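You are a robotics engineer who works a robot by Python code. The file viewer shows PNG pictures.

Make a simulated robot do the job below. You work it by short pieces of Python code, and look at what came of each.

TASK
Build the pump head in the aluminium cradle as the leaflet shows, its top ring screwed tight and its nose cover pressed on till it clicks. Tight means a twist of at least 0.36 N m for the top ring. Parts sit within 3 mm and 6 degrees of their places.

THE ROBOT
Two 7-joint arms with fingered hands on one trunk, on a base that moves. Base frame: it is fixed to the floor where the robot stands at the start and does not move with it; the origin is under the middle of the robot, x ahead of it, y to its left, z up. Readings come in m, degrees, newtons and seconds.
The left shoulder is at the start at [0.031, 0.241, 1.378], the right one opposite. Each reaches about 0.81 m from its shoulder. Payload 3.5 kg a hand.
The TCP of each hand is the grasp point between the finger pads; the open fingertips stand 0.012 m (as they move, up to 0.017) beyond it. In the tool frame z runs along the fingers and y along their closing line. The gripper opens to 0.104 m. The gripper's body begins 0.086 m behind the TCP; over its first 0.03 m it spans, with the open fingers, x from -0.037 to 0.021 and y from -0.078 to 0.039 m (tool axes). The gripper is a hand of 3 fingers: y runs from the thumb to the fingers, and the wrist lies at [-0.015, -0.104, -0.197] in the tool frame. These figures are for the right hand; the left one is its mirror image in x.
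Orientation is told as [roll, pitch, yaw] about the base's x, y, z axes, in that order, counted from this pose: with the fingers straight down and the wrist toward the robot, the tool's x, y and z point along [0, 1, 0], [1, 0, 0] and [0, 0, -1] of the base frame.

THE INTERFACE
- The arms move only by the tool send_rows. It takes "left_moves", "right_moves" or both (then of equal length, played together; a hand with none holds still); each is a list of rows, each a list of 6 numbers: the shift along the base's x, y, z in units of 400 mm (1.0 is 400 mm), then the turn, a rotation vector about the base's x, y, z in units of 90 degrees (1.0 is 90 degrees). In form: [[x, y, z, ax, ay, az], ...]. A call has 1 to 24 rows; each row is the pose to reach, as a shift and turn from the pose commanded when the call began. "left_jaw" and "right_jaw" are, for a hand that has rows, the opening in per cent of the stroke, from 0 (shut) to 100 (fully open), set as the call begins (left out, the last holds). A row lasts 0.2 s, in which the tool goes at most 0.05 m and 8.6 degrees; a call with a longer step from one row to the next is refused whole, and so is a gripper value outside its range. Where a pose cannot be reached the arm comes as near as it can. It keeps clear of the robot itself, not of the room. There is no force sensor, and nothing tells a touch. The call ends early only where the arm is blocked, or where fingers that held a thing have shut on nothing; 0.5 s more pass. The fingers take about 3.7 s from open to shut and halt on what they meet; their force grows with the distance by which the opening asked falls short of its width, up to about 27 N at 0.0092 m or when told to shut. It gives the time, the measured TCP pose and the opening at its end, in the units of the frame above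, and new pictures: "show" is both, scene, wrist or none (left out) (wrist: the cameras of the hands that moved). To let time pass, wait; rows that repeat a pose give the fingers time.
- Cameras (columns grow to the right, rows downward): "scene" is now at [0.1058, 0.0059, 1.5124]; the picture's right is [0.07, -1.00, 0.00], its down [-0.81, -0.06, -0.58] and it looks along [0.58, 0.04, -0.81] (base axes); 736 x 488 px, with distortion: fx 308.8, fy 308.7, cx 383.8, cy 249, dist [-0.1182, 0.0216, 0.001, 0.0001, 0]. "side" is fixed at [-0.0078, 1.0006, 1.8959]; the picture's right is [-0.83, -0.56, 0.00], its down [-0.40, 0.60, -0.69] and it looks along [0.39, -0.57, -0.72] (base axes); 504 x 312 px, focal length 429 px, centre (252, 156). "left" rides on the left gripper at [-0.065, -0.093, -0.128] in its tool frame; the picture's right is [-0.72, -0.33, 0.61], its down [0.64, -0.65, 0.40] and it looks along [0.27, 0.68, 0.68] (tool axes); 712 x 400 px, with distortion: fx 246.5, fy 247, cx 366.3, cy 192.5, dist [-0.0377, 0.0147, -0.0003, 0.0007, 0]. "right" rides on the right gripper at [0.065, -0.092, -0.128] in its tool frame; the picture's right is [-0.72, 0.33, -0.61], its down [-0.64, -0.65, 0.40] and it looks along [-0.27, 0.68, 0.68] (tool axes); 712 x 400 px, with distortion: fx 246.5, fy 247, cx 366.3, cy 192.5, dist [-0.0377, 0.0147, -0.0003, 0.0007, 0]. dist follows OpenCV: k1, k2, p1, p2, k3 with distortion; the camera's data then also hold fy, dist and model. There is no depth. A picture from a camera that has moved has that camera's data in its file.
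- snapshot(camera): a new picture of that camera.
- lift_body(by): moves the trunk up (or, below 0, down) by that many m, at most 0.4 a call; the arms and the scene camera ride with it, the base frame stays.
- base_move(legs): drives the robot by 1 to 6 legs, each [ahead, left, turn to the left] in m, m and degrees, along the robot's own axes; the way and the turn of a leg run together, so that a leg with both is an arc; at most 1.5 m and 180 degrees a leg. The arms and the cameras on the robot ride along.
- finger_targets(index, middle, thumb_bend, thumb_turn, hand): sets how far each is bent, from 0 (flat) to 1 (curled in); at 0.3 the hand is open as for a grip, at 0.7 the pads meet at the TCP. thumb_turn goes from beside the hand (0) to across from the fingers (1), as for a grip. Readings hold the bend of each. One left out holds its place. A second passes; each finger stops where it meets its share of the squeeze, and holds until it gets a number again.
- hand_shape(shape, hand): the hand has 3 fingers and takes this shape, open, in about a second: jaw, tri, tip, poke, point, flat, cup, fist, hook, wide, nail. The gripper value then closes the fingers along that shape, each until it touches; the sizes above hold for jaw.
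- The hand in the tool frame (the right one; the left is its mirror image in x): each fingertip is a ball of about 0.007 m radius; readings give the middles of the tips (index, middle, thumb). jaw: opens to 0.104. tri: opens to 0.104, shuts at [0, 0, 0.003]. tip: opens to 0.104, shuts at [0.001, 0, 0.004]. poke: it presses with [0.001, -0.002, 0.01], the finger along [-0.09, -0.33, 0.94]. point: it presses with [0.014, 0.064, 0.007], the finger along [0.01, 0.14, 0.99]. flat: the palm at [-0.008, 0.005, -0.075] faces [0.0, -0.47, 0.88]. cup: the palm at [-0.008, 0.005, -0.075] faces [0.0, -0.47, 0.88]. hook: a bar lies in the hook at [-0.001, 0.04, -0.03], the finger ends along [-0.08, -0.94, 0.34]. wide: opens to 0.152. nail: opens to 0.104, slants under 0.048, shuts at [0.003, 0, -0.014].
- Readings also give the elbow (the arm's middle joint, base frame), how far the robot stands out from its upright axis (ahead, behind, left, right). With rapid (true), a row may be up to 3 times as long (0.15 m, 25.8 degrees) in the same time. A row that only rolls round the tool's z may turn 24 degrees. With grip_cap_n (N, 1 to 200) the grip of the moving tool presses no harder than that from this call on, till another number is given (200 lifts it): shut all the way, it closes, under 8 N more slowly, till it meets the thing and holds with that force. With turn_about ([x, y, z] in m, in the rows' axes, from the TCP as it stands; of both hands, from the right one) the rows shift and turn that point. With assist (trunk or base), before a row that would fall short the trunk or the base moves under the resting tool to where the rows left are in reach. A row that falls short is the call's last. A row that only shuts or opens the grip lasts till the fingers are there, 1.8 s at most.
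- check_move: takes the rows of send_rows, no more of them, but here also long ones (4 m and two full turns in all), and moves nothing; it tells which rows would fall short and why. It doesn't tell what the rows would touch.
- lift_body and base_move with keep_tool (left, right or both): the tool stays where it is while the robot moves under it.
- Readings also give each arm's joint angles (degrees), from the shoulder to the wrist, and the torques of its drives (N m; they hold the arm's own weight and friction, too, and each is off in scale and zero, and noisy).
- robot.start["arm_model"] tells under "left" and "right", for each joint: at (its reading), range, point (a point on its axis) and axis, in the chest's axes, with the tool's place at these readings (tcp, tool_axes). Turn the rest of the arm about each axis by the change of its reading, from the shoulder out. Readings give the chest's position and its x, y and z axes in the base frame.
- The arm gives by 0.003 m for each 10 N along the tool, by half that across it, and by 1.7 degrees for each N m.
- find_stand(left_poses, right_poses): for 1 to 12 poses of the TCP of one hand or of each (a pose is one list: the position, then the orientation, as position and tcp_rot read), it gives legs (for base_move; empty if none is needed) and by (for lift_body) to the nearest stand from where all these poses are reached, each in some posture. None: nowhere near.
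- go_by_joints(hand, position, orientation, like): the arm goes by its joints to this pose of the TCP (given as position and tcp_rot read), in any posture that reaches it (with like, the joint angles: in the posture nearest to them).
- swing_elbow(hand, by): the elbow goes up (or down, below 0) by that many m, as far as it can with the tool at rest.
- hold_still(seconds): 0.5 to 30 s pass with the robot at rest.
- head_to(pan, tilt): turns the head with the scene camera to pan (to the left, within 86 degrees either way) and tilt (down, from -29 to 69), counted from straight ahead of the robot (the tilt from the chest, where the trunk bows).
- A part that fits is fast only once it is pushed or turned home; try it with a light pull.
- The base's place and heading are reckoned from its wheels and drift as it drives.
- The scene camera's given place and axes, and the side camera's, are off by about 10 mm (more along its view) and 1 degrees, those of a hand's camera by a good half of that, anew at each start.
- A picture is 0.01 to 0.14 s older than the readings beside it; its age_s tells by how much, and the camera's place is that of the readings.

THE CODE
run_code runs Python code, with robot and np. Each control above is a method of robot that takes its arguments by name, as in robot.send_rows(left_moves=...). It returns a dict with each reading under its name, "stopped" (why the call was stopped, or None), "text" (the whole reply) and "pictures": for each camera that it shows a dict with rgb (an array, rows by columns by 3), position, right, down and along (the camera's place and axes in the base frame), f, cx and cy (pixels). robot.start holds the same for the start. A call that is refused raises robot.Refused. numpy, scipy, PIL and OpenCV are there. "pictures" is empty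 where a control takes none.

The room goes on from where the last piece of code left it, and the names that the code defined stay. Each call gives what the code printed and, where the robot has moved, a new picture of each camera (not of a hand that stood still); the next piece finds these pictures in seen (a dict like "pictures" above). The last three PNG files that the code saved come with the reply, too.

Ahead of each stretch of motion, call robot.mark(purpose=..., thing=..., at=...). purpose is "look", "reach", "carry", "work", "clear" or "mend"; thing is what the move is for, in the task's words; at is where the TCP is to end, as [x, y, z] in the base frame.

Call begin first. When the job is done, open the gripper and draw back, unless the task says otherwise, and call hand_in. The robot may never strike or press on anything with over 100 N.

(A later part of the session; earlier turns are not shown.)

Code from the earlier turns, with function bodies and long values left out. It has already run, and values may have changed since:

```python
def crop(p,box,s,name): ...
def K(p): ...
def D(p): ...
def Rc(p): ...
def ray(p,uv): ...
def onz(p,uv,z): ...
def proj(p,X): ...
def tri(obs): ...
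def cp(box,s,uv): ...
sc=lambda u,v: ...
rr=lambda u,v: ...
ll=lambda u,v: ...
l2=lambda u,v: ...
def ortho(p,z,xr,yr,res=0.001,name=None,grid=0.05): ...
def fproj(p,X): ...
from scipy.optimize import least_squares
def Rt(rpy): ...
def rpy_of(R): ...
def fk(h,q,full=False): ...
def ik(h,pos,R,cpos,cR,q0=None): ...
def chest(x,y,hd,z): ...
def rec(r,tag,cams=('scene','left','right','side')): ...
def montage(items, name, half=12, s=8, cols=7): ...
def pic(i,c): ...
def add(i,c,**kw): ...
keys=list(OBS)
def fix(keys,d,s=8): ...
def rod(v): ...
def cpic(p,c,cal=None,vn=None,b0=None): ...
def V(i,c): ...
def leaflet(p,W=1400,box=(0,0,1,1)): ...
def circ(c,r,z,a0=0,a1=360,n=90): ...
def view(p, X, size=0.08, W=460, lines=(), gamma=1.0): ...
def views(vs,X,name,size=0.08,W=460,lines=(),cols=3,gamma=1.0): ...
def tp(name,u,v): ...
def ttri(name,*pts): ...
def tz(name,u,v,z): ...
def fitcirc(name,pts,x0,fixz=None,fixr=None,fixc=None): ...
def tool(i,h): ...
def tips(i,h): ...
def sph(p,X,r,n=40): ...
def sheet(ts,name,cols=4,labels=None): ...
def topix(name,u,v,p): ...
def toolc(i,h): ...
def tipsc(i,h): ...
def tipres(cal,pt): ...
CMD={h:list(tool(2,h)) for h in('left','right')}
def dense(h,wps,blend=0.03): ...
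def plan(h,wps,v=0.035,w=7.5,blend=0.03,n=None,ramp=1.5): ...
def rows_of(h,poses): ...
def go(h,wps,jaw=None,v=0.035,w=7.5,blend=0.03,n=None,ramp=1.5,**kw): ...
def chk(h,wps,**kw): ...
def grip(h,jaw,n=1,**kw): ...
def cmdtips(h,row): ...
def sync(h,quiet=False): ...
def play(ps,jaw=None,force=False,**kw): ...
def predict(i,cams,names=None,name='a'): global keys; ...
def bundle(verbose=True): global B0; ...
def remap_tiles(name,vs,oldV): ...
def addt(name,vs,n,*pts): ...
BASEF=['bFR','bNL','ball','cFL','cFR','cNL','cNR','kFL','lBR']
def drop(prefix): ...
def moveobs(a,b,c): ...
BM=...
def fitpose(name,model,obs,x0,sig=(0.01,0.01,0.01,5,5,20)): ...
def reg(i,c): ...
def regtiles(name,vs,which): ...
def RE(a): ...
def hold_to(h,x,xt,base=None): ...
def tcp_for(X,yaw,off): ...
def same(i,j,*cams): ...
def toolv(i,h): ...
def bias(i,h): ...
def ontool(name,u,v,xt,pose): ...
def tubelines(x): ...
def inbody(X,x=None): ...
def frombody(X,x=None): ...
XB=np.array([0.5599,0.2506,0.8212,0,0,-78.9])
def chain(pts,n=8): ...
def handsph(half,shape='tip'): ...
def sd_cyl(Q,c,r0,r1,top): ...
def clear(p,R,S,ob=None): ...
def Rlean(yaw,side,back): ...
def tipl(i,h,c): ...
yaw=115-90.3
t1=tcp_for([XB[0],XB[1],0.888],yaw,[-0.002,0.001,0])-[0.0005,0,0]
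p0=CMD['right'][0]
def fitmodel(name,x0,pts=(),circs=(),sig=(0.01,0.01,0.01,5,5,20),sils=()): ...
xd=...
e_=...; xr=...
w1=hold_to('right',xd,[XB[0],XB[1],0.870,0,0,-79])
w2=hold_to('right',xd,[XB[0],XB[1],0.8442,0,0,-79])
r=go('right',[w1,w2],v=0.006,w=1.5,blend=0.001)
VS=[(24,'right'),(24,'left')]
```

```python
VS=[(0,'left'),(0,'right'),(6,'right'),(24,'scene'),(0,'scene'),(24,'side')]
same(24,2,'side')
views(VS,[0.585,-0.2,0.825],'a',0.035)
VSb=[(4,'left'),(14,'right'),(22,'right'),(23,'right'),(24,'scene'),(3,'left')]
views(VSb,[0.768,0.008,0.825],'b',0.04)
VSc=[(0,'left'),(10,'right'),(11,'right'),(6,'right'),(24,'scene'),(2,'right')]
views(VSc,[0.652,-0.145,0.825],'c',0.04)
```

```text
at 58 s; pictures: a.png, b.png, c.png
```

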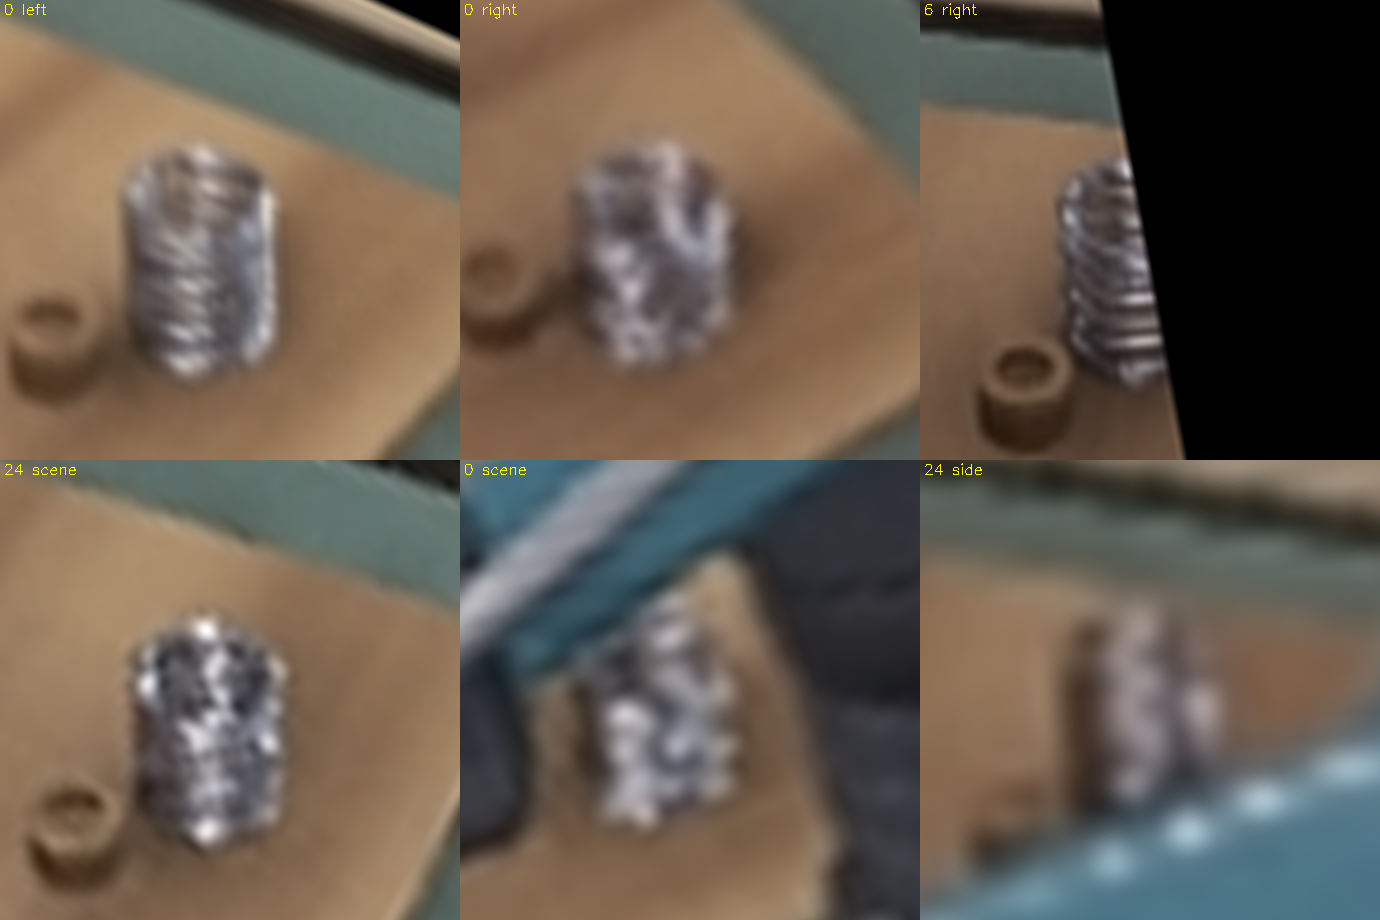

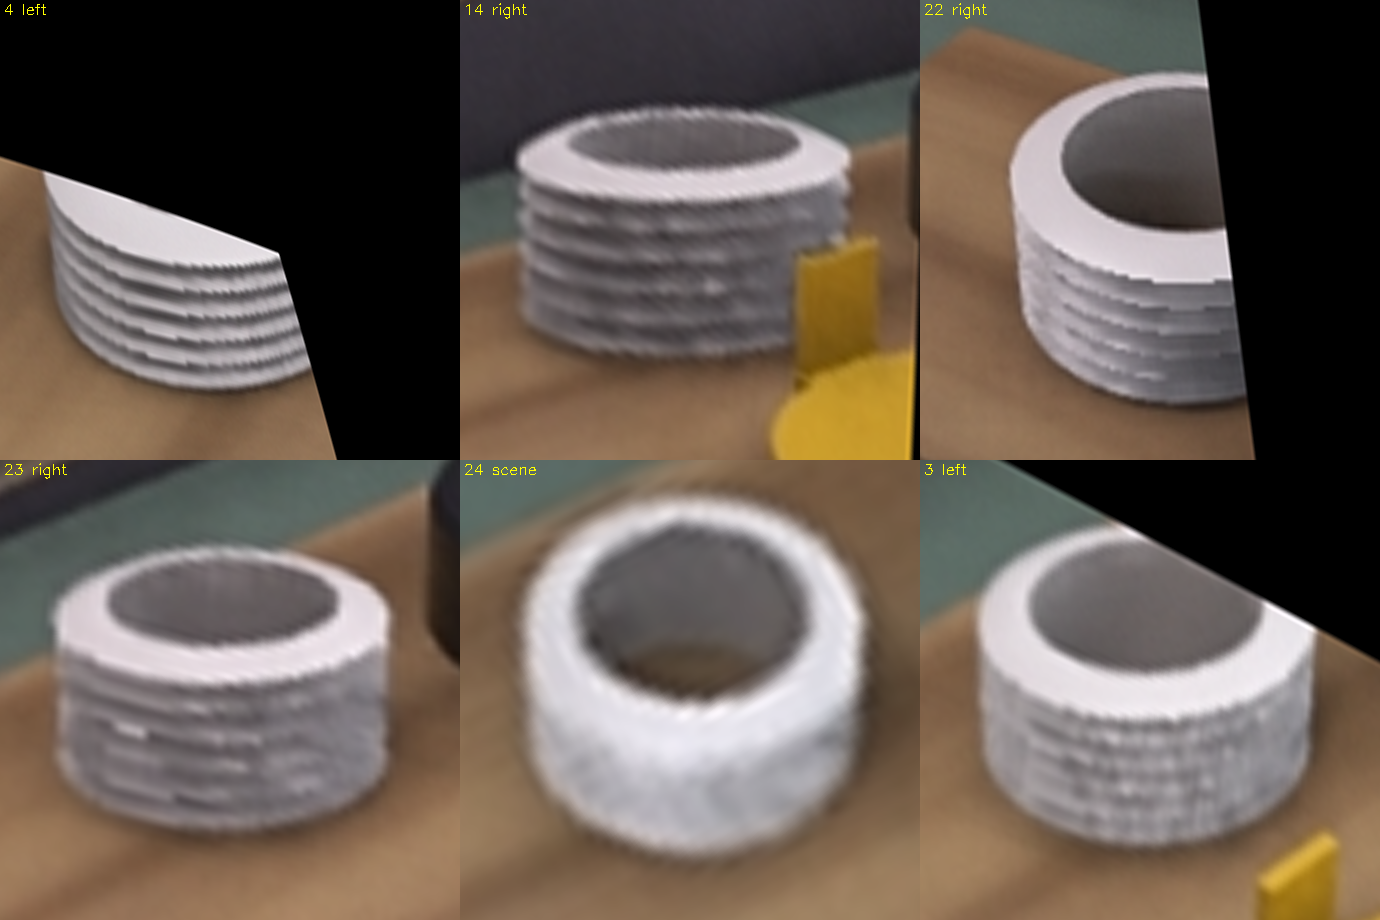

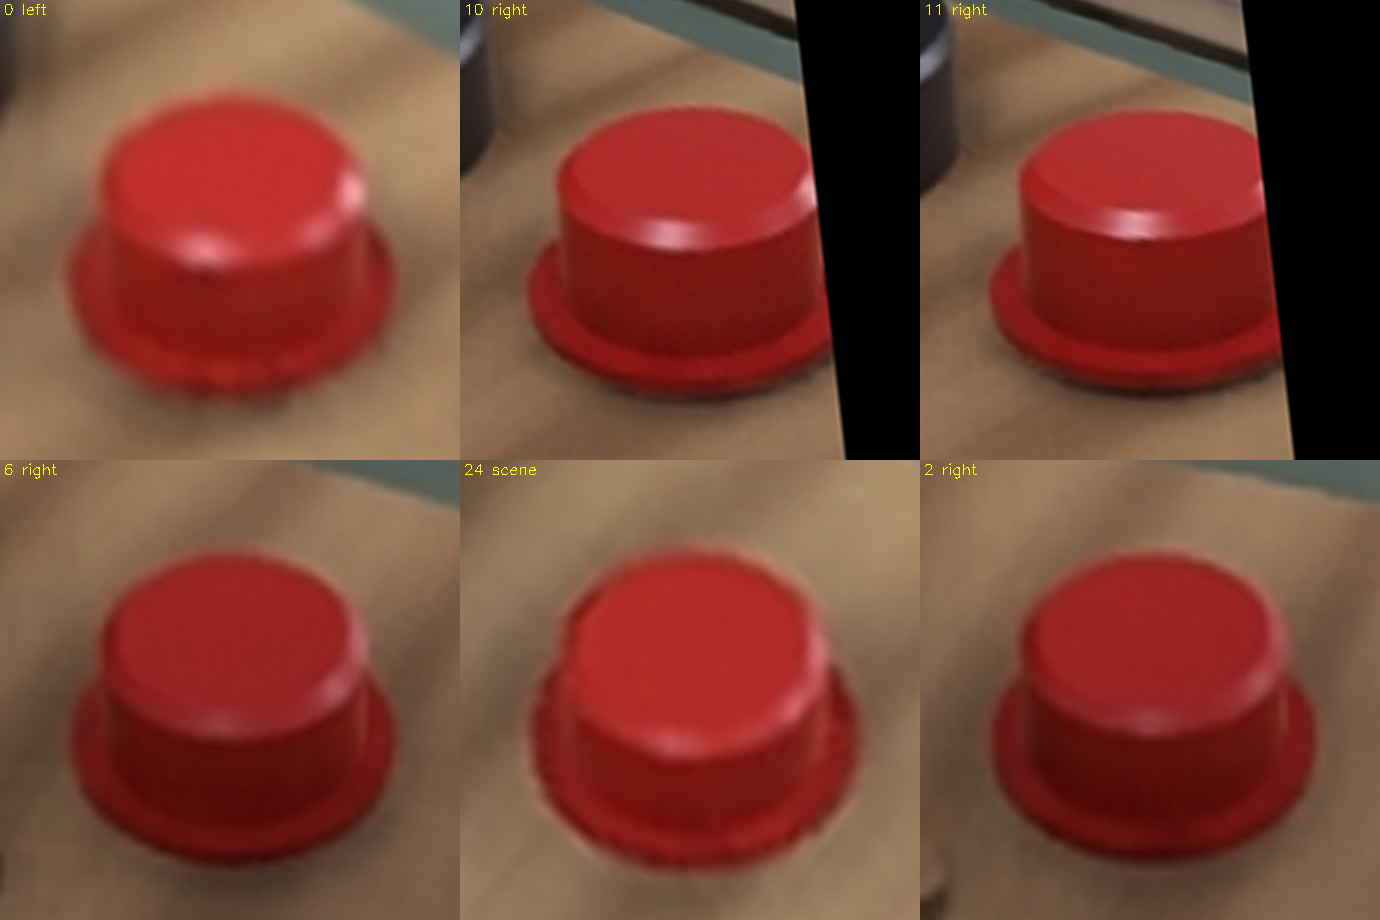

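```python
ST,e_=ttri('a',(200,197),(654,208),(1136,214),(210,675));print('spring top',ST,e_)
SB,e_=ttri('a',(202,325),(654,302),(1138,330),(210,790));print('spring bot',SB,e_)
WT,e_=fitcirc('b',[(567,143),(801,143),(684,169),(106,601),(340,601),(223,646),(223,559),(576,612),(811,612),(694,521),(694,703),(1027,603),(1264,603),(1146,674),(1061,158),(1190,86),(1190,231)],[0.768,0.008,0.84,0.02]);print('bellows inner top',WT,e_)
print('outer',*fitcirc('b',[(516,160),(852,160),(684,199),(54,617),(392,617),(223,686),(523,625),(865,625),(977,622),(1316,622),(1146,720),(1010,170),(1190,283)],[0.768,0.008,0.84,0.03]))
print('outer bottom',*fitcirc('b',[(684,357),(223,829),(694,857),(1146,846),(1180,403),(215,389)],[0.768,0.008,0.81,0.03],fixc=WT[:2],fixr=0.0288))
RT,e_=fitcirc('c',[(100,190),(366,190),(233,270),(556,184),(690,249),(1020,182),(1153,238),(101,648),(367,648),(234,741),(561,655),(830,655),(695,759),(1020,645),(1287,645),(1153,737)],[0.652,-0.145,0.835,0.023]);print('red shoulder',RT,e_)
print('red flange',*fitcirc('c',[(67,278),(397,278),(526,290),(690,381),(988,294),(1153,376),(71,738),(397,738),(234,857),(530,735),(861,735),(990,738),(1317,738),(1153,852)],[0.652,-0.145,0.815,0.028]))
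print('red flange bot',*fitcirc('c',[(690,394),(1153,388),(234,866),(1153,861)],[0.652,-0.145,0.815,0.028],fixc=RT[:2],fixr=0.0288))
p0=CMD['right'][0]
for yw in (40,60):
    ts_=tcp_for([(ST[0]+SB[0])/2,(ST[1]+SB[1])/2,0.834],yw,[-0.002,0.001,0])
    chk('right',[(p0+[0,0,0.045],None),([0.6,0.0,0.905],(yw+25)/2+5),(ts_+[0,0.01,0.06],yw),(ts_+[0,0,0.025],yw),(ts_,yw)],v=0.04)
```

```text
spring top [ 0.5847 -0.1939  0.8344] [0.0007, 0.0003, 0.0007, 0.0004]
spring bot [ 0.5842 -0.1932  0.81  ] [0.0003, 0.0009, 0.0001, 0.0013]
bellows inner top [0.7729 0.0056 0.8396 0.0202] [ 0.2  0.1 -0.3 -0.1  0.2 -0.4 -1.1 -0.2  0.2  0.6  0.5 -0.   0.3  0.3 -0.4  0.5 -0.3]
outer [0.7731 0.0054 0.8368 0.0293] [ 0.2 -0.1 -0.4  0.   0.1  0.7  0.1  0.3 -0.3  0.2  0.2 -0.4 -0.6]
outer bottom [0.7729 0.0056 0.8096 0.0288] [ 0.1 -0.6  1.6  0.3 -0.3 -0.5  0.  -0.   0. ]
red shoulder [ 0.6508 -0.1449  0.8362  0.0229] [-0.1  0.   0.3  0.4  0.  -0.3 -0.2 -0.2 -0.3 -0.1 -0.1  0.5  0.3  0.2 -0.3 -0.1]
red flange [ 0.6513 -0.1453  0.8141  0.029 ] [ 0.2 -0.2  0.5 -0.1  0.1  0.4 -0.2 -0.1  0.  -0.3  0.5 -0.1 -0.2 -0.5]
red flange bot [ 0.6508 -0.1449  0.812   0.0288] [ 0.3  0.4 -0.2 -0.8 -0.  -0.  -0. ]
15 every row is in reach
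right fingertips at the last pose, as now bent (base frame): [[0.588, -0.18, 0.83], [0.596, -0.194, 0.83], [0.572, -0.201, 0.831]]
15 every row is in reach
right fingertips at the last pose, as now bent (base frame): [[0.583, -0.18, 0.83], [0.595, -0.19, 0.83], [0.576, -0.205, 0.831]]
at 58 s; pictures: scene, side
```

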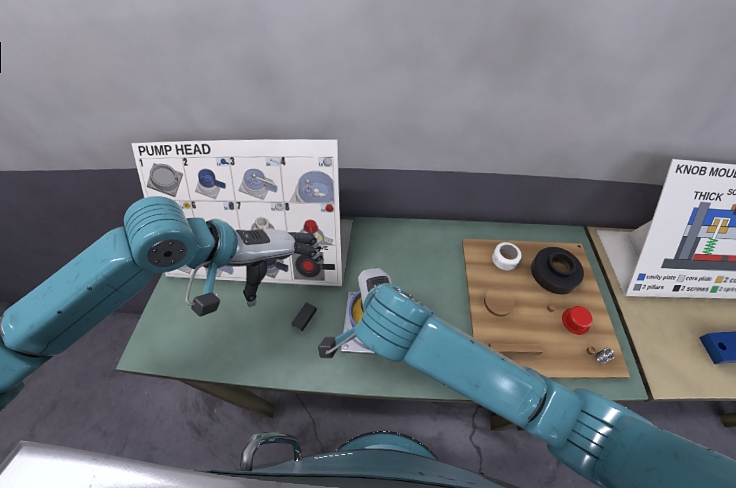

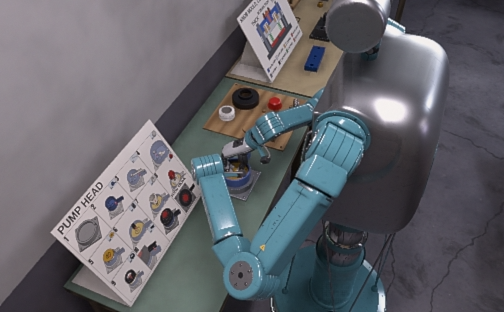

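```python
SP=np.array([0.5845,-0.1936]); yw=35
ts_=tcp_for([SP[0],SP[1],0.832],yw,[-0.002,0.001,0])
path=[(p0+[0,0,0.05],None),([0.6,0.0,0.9],32),(ts_+[0,0.012,0.06],yw),(ts_+[0,0,0.022],yw)]
chk('right',path,v=0.04)
robot.mark(purpose='clear',thing='yellow disc',at=(p0+[0,0,0.05]).tolist())
r=grip('right',22)
robot.mark(purpose='reach',thing='spring',at=ts_.tolist())
r=go('right',path,v=0.04,jaw=33,ramp=2)
e=rec(r,'overspring'); same(25,6,'scene');same(25,10,'left')
predict(-1,['right'],BASEF,name='b')
sheet([view(V(25,'right'),ST,0.04,460,[circ(SP,0.0105,0.8344,n=30),circ(SP,0.0105,0.809,n=30)]),view(V(25,'left'),frombody([0,0,0.03]),0.06,460,[circ(XB,0.008,0.8432+0.0165,n=30),circ(XB,0.045,0.8432)]),view(V(25,'scene'),frombody([0,0,0.03]),0.06,460,[circ(XB,0.008,0.8432+0.0165,n=30),circ(XB,0.045,0.8432)])],'a',3)
```

```text
15 every row is in reach
right fingertips at the last pose, as now bent (base frame): [[0.589, -0.181, 0.85], [0.596, -0.195, 0.85], [0.572, -0.2, 0.851]]
right t 59.9 n 1 [0.5615, 0.2511, 0.8594] [-1.7, -1.5, 23.6] err [ 2.3  0.1  0.2 -0.1 -0.3  0.4] w 0.0247 
   tips [[0.0066, 0.0182, 0.0041], [-0.0107, 0.0179, 0.0044], [0.0001, -0.0175, 0.0017]] 
   q [25.6, 6.6, -63.0, 106.5, -9.0, -86.6, 50.4] tq [3.93, -5.13, 0.73, 4.77, 0.59, -0.34, -0.05]
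STOP None ["right joints allow a turn about the tool's z of: [30.0, -220.0]"]
right t 63.4 n 15 [0.583, -0.1933, 0.8551] [0.1, 0.2, 35.4] err [ 0.5 -0.8  1.1 -0.   0.2  0.4] w 0.0349 
   tips [[0.0058, 0.024, 0.0047], [-0.0105, 0.0235, 0.0041], [0.0003, -0.0245, 0.0031]] 
   q [-11.5, 94.1, -35.3, 114.2, 25.9, -7.6, 48.3] tq [3.14, 13.33, 3.24, 1.73, 0.0, 0.41, 0.12]
STOP None ["right joints allow a turn about the tool's z of: [150.0, 0.0]"]
at 63 s; pictures: scene, right, side, b.png, a.png
```

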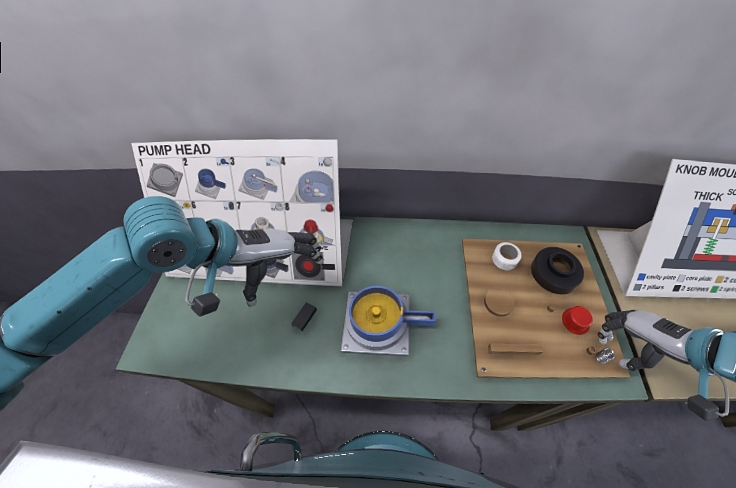

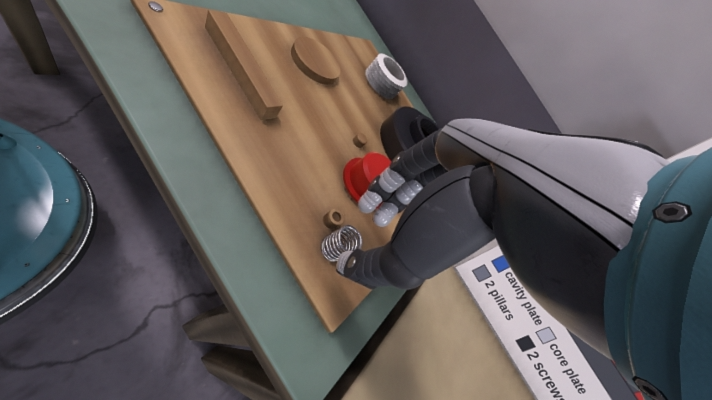

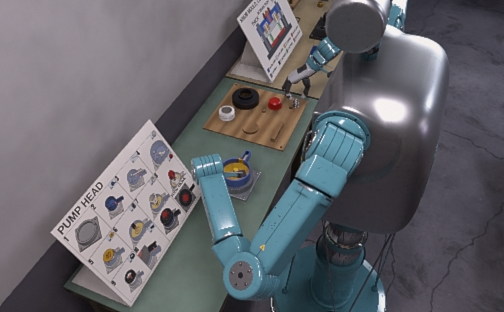

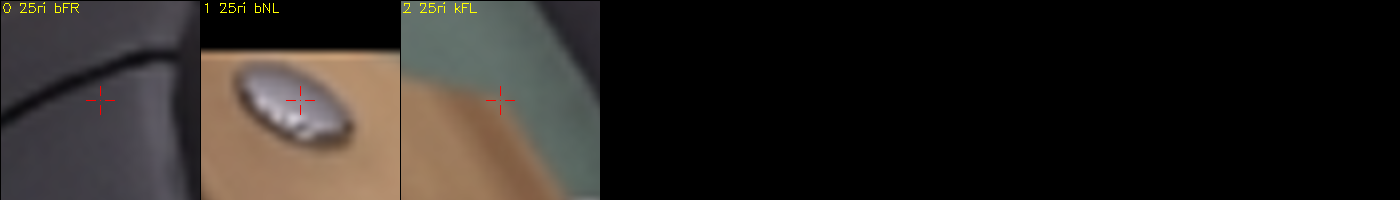

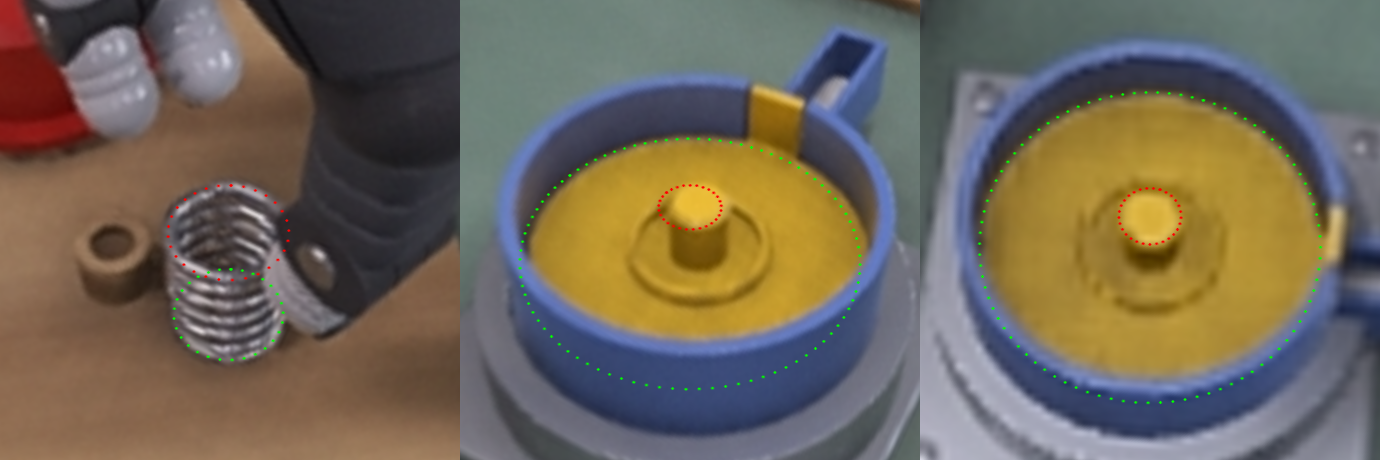

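```python
PIN,e_=ttri('a',(698,206),(1150,216)); print('pin',PIN,e_,inbody(PIN), tz('a',698,206,0.8597),tz('a',1150,216,0.8597))
fix(keys,{0:None,1:(-6,6),2:(3,-6)})
s1=tz('a',225,230,0.8344); s2=tz('a',227,315,0.809); print(s1,s2); b=bias(25,'right')
d=np.r_[(s1[:2]+s2[:2])/2-SP,0]-np.r_[b[:2]/1000,0]; print(d)
r=go('right',[(ts_+d*0.7,yw)],v=0.012,jaw=29)
r=grip('right',0,grip_cap_n=6)
e=rec(r,'springgrip'); same(26,6,'scene');same(26,10,'left')
views([(26,'right'),(26,'scene')],ST,'a',0.04,W=500,cols=2,lines=[circ(SP,0.0105,0.8344,n=30),circ(SP,0.0105,0.809,n=30)])
```

```text
pin [0.5584 0.25   0.8611] [0.0008, 0.0008] [ 0.0003 -0.0016  0.0399] [0.5583 0.2491 0.8597] [0.5598 0.2504 0.8597]
[ 0.5846 -0.1931  0.8344] [ 0.584  -0.1934  0.809 ]
seen-cmd right [ 0.39 -1.53 -0.13 -0.01  0.25  0.3 ]
[-0.0006  0.0019  0.    ]
right t 64.8 n 4 [0.5828, -0.191, 0.8308] [0.1, 0.2, 35.4] err [ 0.7  0.2 -1.2 -0.   0.2  0.4] w 0.0312 
   tips [[0.0057, 0.0212, 0.0041], [-0.0108, 0.0219, 0.0038], [0.0001, -0.0229, 0.0031]] 
   q [-13.7, 88.2, -32.0, 111.2, 37.1, -9.4, 32.8] tq [2.93, 13.42, 3.06, 1.69, -0.1, 0.5, 0.12]
STOP None ["right joints allow a turn about the tool's z of: [0.0, 0.0]"]
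right t 66.0 n 1 [0.5829, -0.1912, 0.8307] [0.0, 0.2, 35.4] err [ 0.8  0.  -1.3 -0.1  0.2  0.4] w 0.0183 
   tips [[0.0064, 0.016, 0.0049], [-0.0115, 0.0143, 0.0036], [0.0002, -0.0171, 0.0027]] 
   q [-13.7, 88.2, -32.0, 111.1, 37.1, -9.4, 32.7] tq [2.78, 13.55, 3.16, 1.73, -0.01, 0.62, 0.1]
STOP None ["right joints allow a turn about the tool's z of: [0.0, 0.0]"]
at 66 s; pictures: scene, right, side, a.png
```

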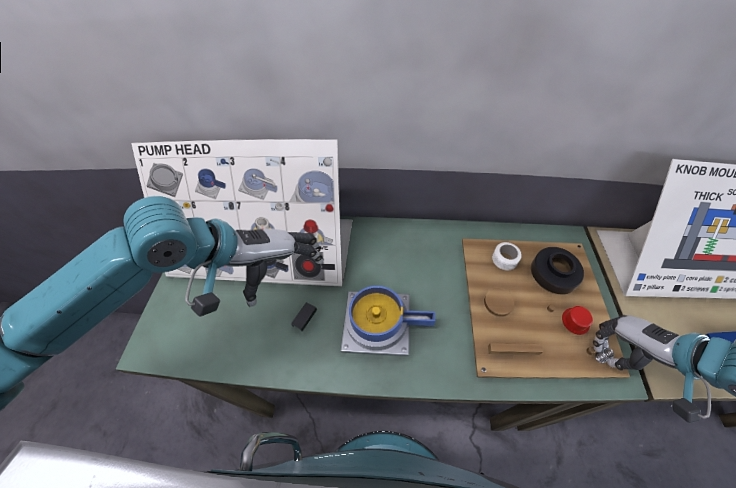

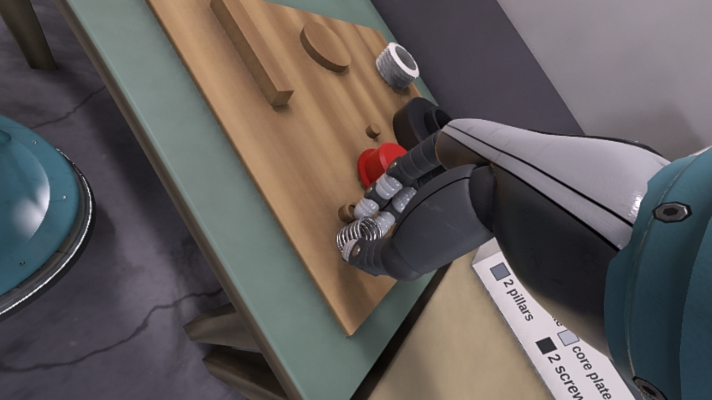

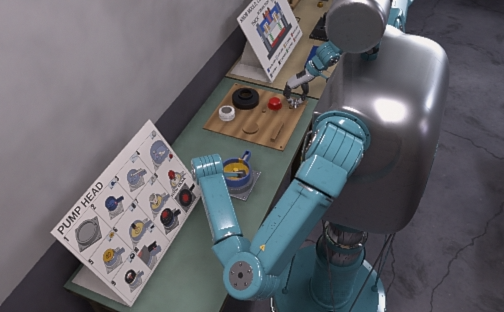

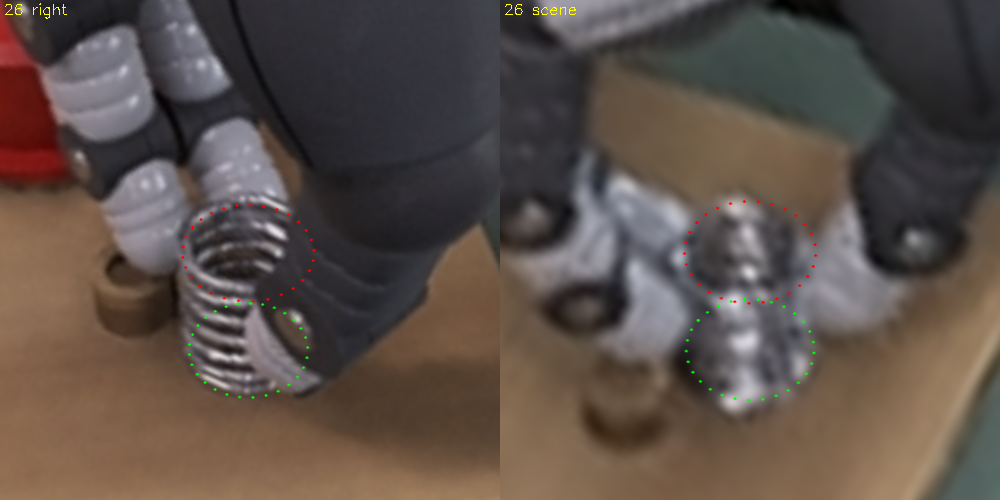

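```python
PIN=np.array([0.5588,0.2499,0.8602])
t1=tcp_for([PIN[0],PIN[1],0.889],35,[-0.0015,0.001,0])
robot.mark(purpose='carry',thing='spring',at=[float(t1[0]),float(t1[1]),0.869])
p0=CMD['right'][0]
r=go('right',[(p0+[0,0.003,0.055],35),([0.595,0.0,0.9],35),(t1+[0,-0.003,0.022],35),(t1,35)],v=0.038,blend=0.03,ramp=2.5)
e=rec(r,'springover'); same(27,6,'scene');same(27,10,'left')
predict(-1,['right'],['cNL','cNR','lBR'],name='b')
VS=[(27,'right'),(27,'left')]
views(VS,PIN+[0,0,0.01],'a',0.035,W=700,cols=2)
```

```text
right t 69.6 n 16 [0.5566, 0.2514, 0.8881] [-0.2, 0.2, 35.1] err [-0.5  0.8 -0.9 -0.3  0.   0.1] w 0.0177 
   tips [[0.0047, 0.0152, 0.0047], [-0.0115, 0.0143, 0.0036], [0.0002, -0.0171, 0.0027]] 
   q [24.9, 7.3, -56.4, 112.5, 0.4, -86.7, 35.1] tq [5.01, -4.01, 1.64, 5.25, -0.39, 0.7, 0.15]
STOP None ["right joints allow a turn about the tool's z of: [30.0, -220.0]"]
at 70 s; pictures: scene, right, side, b.png, a.png
```

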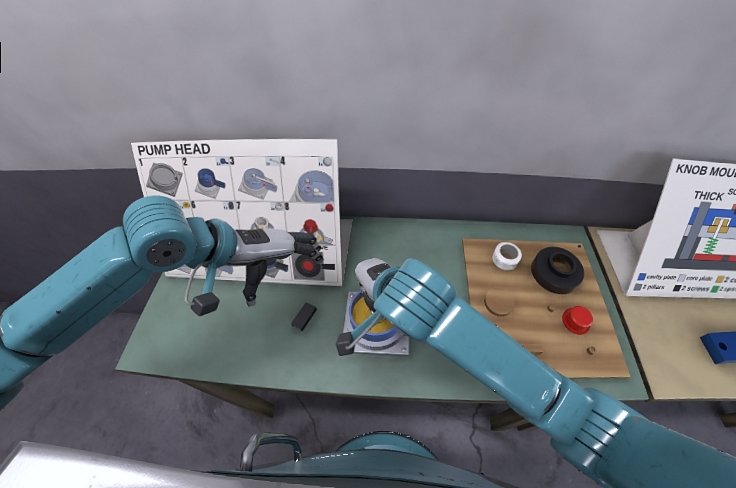

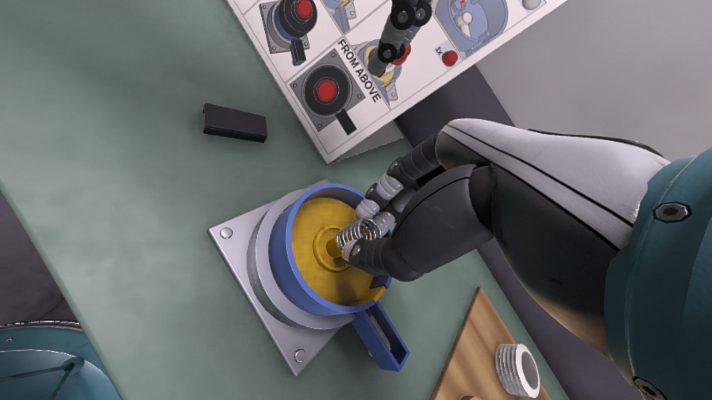

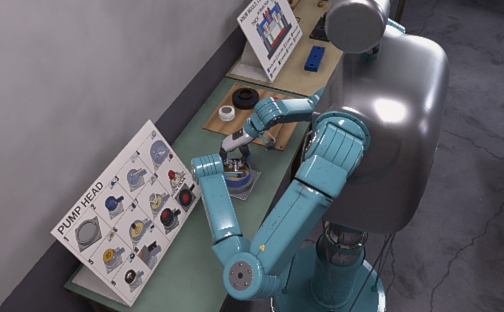

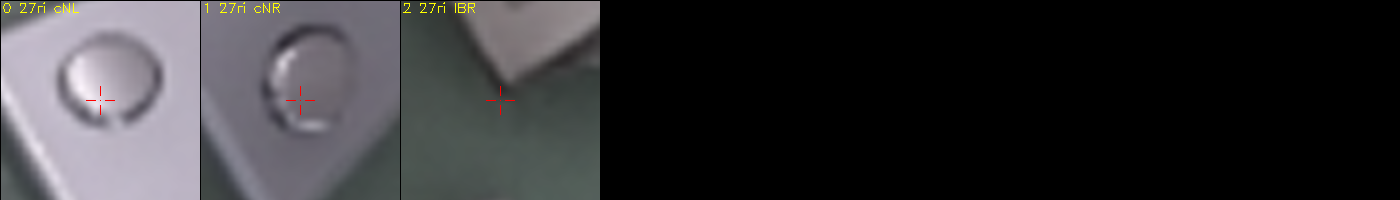

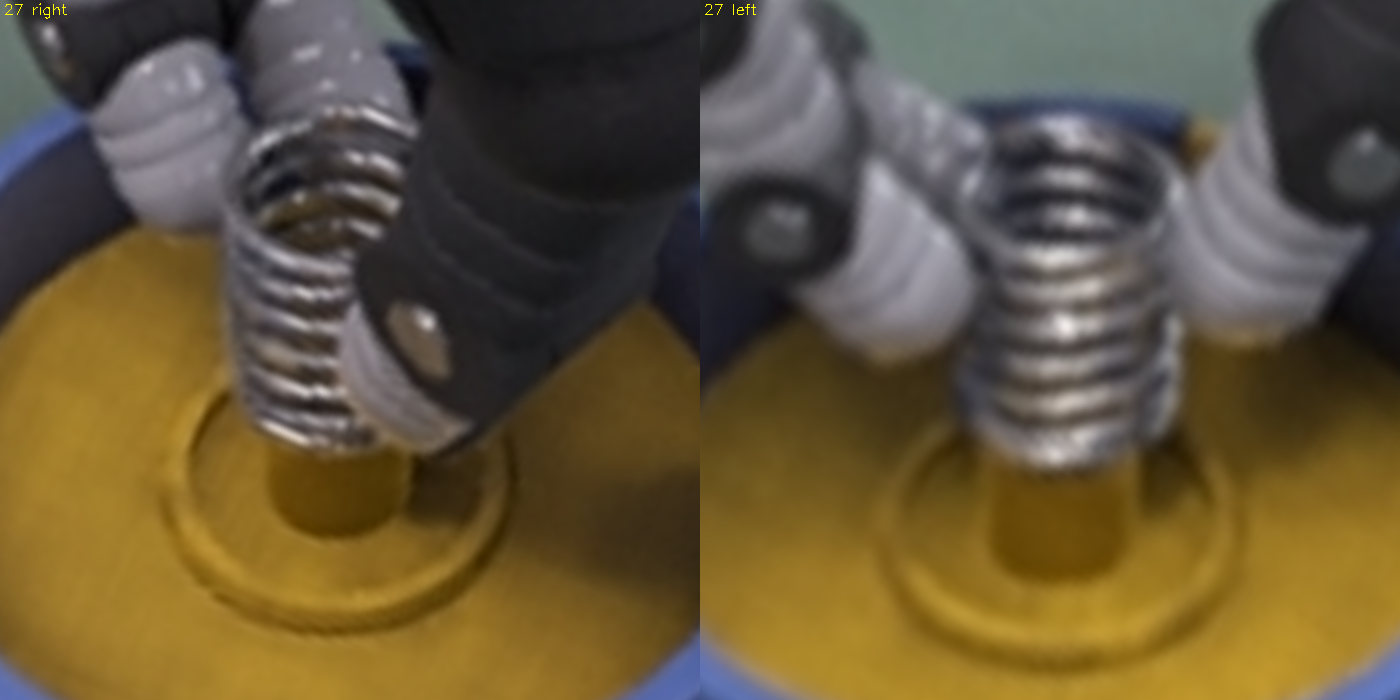

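```python
fix(keys,{0:(9,-20),1:(9,-20),2:(8,-13)})
regtiles('a',VS,[(27,'right')]); bias(27,'right')
xs,e_=fitmodel('a',[PIN[0],PIN[1],0.865,0,0,0],circs=[(0.0112,0.001,[(338,458),(255,425),(1068,476),(990,450),(1150,447)]),(0.0112,0.026,[(222,195),(344,103),(255,131),(957,195),(1072,112),(1188,195)])],sils=[(0.0112,[(227,300),(233,375),(955,380),(1182,380)])],sig=(.01,.01,.01,3,3,.01));print(xs,e_)
xp,e_=fitmodel('a',[PIN[0],PIN[1],0.8437,0,0,0],circs=[(0.0075,0,[(337,539),(1060,583)]),(0.0192,0.001,[(339,632),(1060,670),(160,480),(518,480),(875,530),(1246,530)])],sils=[(0.0075,[(266,460),(409,460),(985,480),(1135,480)])],sig=(.01,.01,.001,.1,.1,.01));print(xp,e_)
print(xp[:3]-xs[:3])
```

```text
reg 27 right [-0.7 -1.  -0.9] [-0.1  -0.08 -0.05] [ 0.1  0.1 -0.1  0.  -0.1 -0. ]
seen-cmd right [-0.53 -0.43 -0.48 -0.2   0.06  0.27]
[ 0.557   0.2496  0.8658 -0.0776 -0.9259  0.    ] [-0.5 -0.5  2.   1.1  1.2 -0.6  1.5  0.8 -0.6  0.7  0.  -0.5 -0.5 -0.1  0.5]
[ 0.5576  0.2499  0.8447 -0.0144 -0.0048 -0.    ] [-0.9  0.1 -0.6  1.   0.3  0.6  0.1  0.7  0.2  0.2  0.1  0.5]
[ 0.0007  0.0003 -0.0211]
at 70 s; pictures: none, as the robot has not moved
```

```python
p0=CMD['right'][0]; PIN=np.array([xp[0],xp[1],0.8605]); DZ=0.8442
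r=go('right',[(p0+[0.0007,0.0003,-0.003],None),(p0+[0.0007,0.0003,-0.0205],None)],v=0.007)
e=rec(r,'springin'); same(28,6,'scene');same(28,10,'left')
VS=[(28,'right'),(28,'left')]
views(VS,PIN,'a',0.035,W=600,cols=2)
tw=tcp_for([WT[0],WT[1],0.834],35,[-0.002,0.0005,0]); p0=CMD['right'][0]
path=[(p0+[0,0,0.045],None),(tw+[-0.01,0.01,0.065],35),(tw+[0,0,0.024],35)]
chk('right',path+[(tw,35)],v=0.035)
```

```text
right t 70.9 n 5 [0.5579, 0.2524, 0.8684] [-0.1, 0.1, 35.2] err [ 0.1  1.5 -0.1 -0.1  0.   0.2] w 0.0177 
   tips [[0.0049, 0.0157, 0.0031], [-0.0115, 0.0143, 0.0036], [0.0002, -0.0171, 0.0027]] 
   q [23.7, 7.8, -56.9, 109.6, -0.5, -82.5, 35.5] tq [4.75, -4.15, 1.44, 4.72, -0.55, 0.61, 0.12]
STOP None ["right joints allow a turn about the tool's z of: [30.0, -210.0]"]
14 every row is in reach
right fingertips at the last pose, as now bent (base frame): [[0.782, 0.02, 0.831], [0.789, 0.006, 0.83], [0.758, -0.003, 0.831]]
at 71 s; pictures: scene, right, side, a.png
```

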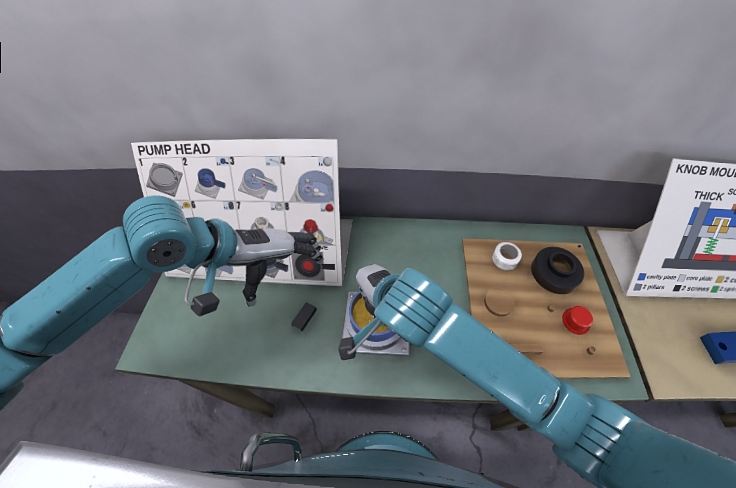

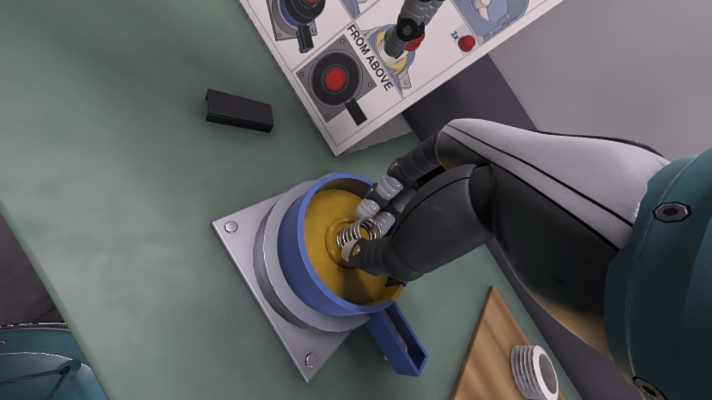

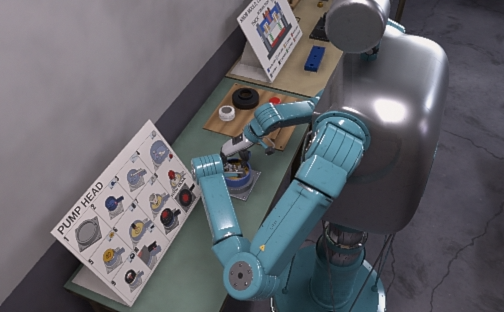

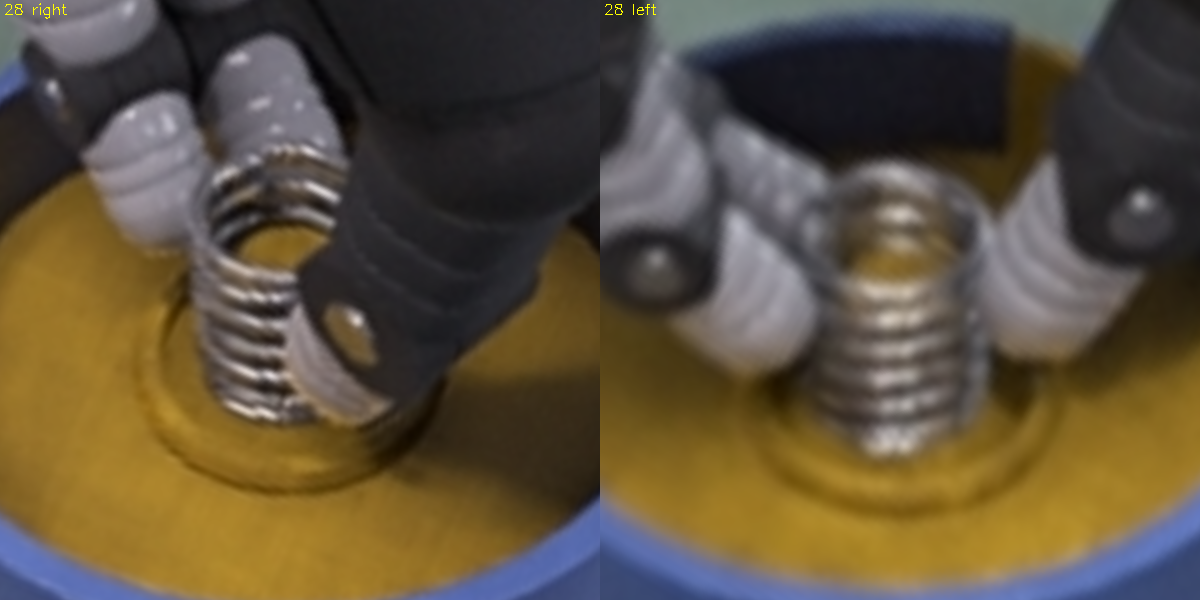

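```python
tw=tcp_for([WT[0],WT[1],0.8355],35,[-0.002,0.0005,0])
path=[(p0+[0,0,0.045],None),(tw+[-0.01,0.01,0.06],35),(tw+[0,0,0.022],35)]
robot.mark(purpose='clear',thing='spring',at=(p0+[0,0,0.045]).tolist())
r=grip('right',30)
robot.mark(purpose='reach',thing='white bellows',at=tw.tolist())
r=go('right',path,v=0.035,jaw=70,ramp=2)
e=rec(r,'overbellows'); same(29,6,'scene');same(29,10,'left')
predict(-1,['right'],BASEF,name='b')
sheet([view(V(29,'right'),WT[:3],0.05,460,[circ(WT,0.0202,0.8396,n=40),circ(WT,0.0293,0.8368,n=40)]),view(V(29,'left'),PIN,0.04,460,[circ(PIN,0.0105,DZ+0.0264,n=30)]),view(V(29,'scene'),PIN,0.04,460,[circ(PIN,0.0105,DZ+0.0264,n=30)])],'a',3)
```

```text
right t 72.0 n 1 [0.5579, 0.2522, 0.868] [-0.1, 0.1, 35.2] err [ 0.1  1.3 -0.5 -0.1  0.   0.2] w 0.0301 
   tips [[0.0058, 0.0225, 0.0041], [-0.0106, 0.0225, 0.0042], [-0.0003, -0.0232, 0.0027]] 
   q [23.7, 7.8, -56.9, 109.6, -0.6, -82.5, 35.5] tq [5.16, -4.28, 1.79, 4.94, -0.39, 0.57, 0.08]
STOP None ["right joints allow a turn about the tool's z of: [30.0, -210.0]"]
right t 75.0 n 13 [0.7721, 0.0075, 0.8576] [-0.1, 0.1, 35.3] err [ 0.7  0.5  0.1 -0.1  0.   0.3] w 0.0713 
   tips [[0.0057, 0.0428, 0.0036], [-0.0108, 0.0436, 0.0031], [-0.0002, -0.0447, 0.0027]] 
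   q [33.3, 33.8, -32.0, 85.5, 43.2, -58.3, -1.8] tq [7.18, 4.56, 3.29, 4.52, -0.02, 0.82, 0.17]
STOP None ["right joints allow a turn about the tool's z of: [140.0, -70.0]"]
at 75 s; pictures: scene, right, side, b.png, a.png
```

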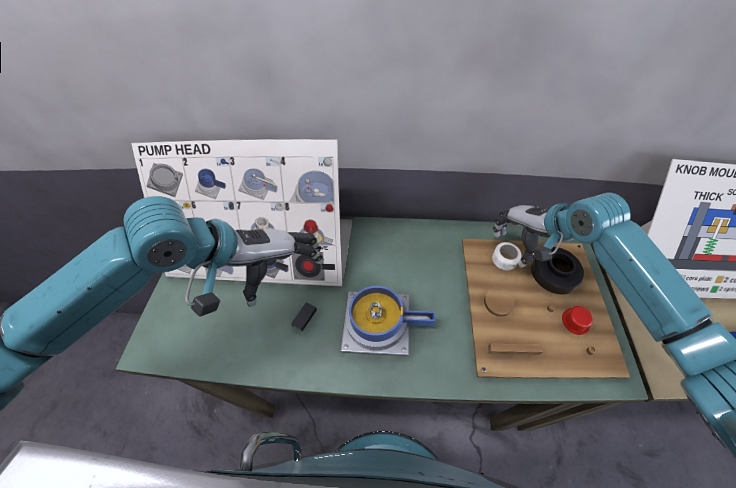

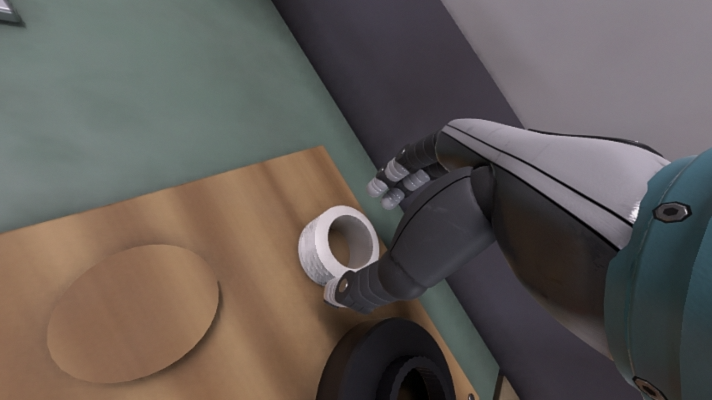

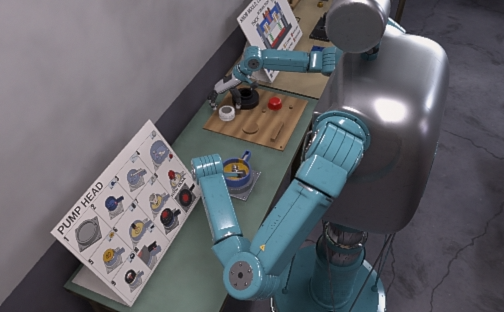

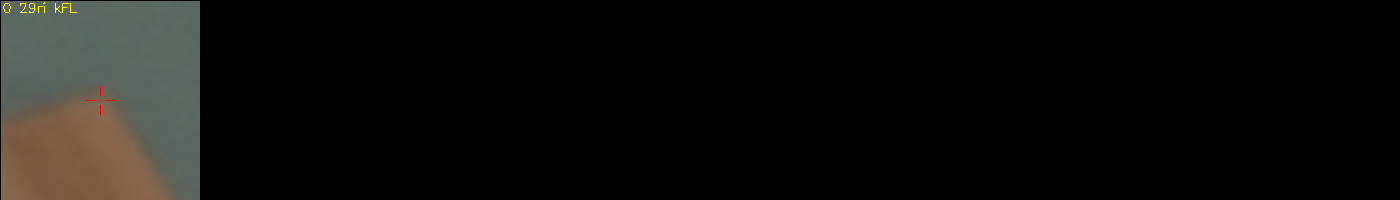

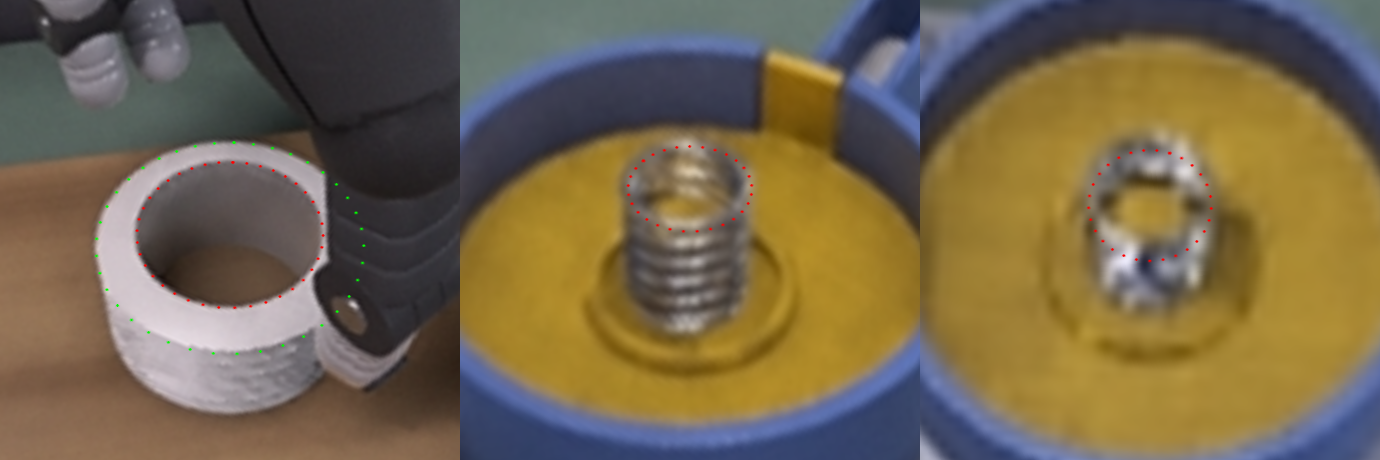

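```python
fix(keys,{0:None}); b=bias(29,'right')
r=go('right',[(tw-np.r_[b[:2]/1000*0.7,0],35)],v=0.012,jaw=65)
r=grip('right',30,grip_cap_n=8)
e=rec(r,'bellowsgrip'); same(30,6,'scene');same(30,10,'left')
views([(30,'right'),(30,'scene')],WT[:3],'a',0.05,W=500,cols=2,lines=[circ(WT,0.0202,0.8396,n=40),circ(WT,0.0293,0.8368,n=40)])
```

```text
seen-cmd right [ 1.06 -0.39 -0.46  0.01  0.06  0.17]
right t 76.2 n 4 [0.7711, 0.0067, 0.8356] [-0.2, 0.1, 35.3] err [ 0.5 -0.6  0.1 -0.2 -0.   0.3] w 0.0663 
   tips [[0.0065, 0.0405, 0.004], [-0.0108, 0.0409, 0.0044], [-0.0001, -0.0417, 0.003]] 
   q [32.3, 32.6, -32.6, 82.5, 42.6, -55.1, -3.2] tq [7.27, 4.47, 3.06, 4.15, 0.08, 0.77, 0.05]
STOP None ["right joints allow a turn about the tool's z of: [130.0, -70.0]"]
right t 77.5 n 1 [0.7711, 0.0068, 0.8358] [-0.2, 0.1, 35.3] err [ 0.5 -0.5  0.3 -0.2 -0.   0.3] w 0.0499 
   tips [[0.0058, 0.0315, 0.0043], [-0.0113, 0.0332, 0.0038], [0.0003, -0.033, 0.0035]] 
   q [32.3, 32.6, -32.6, 82.5, 42.6, -55.1, -3.2] tq [7.43, 5.66, 3.23, 4.52, 0.08, 0.57, 0.09]
STOP None ["right joints allow a turn about the tool's z of: [130.0, -70.0]"]
at 78 s; pictures: scene, right, side, a.png
```

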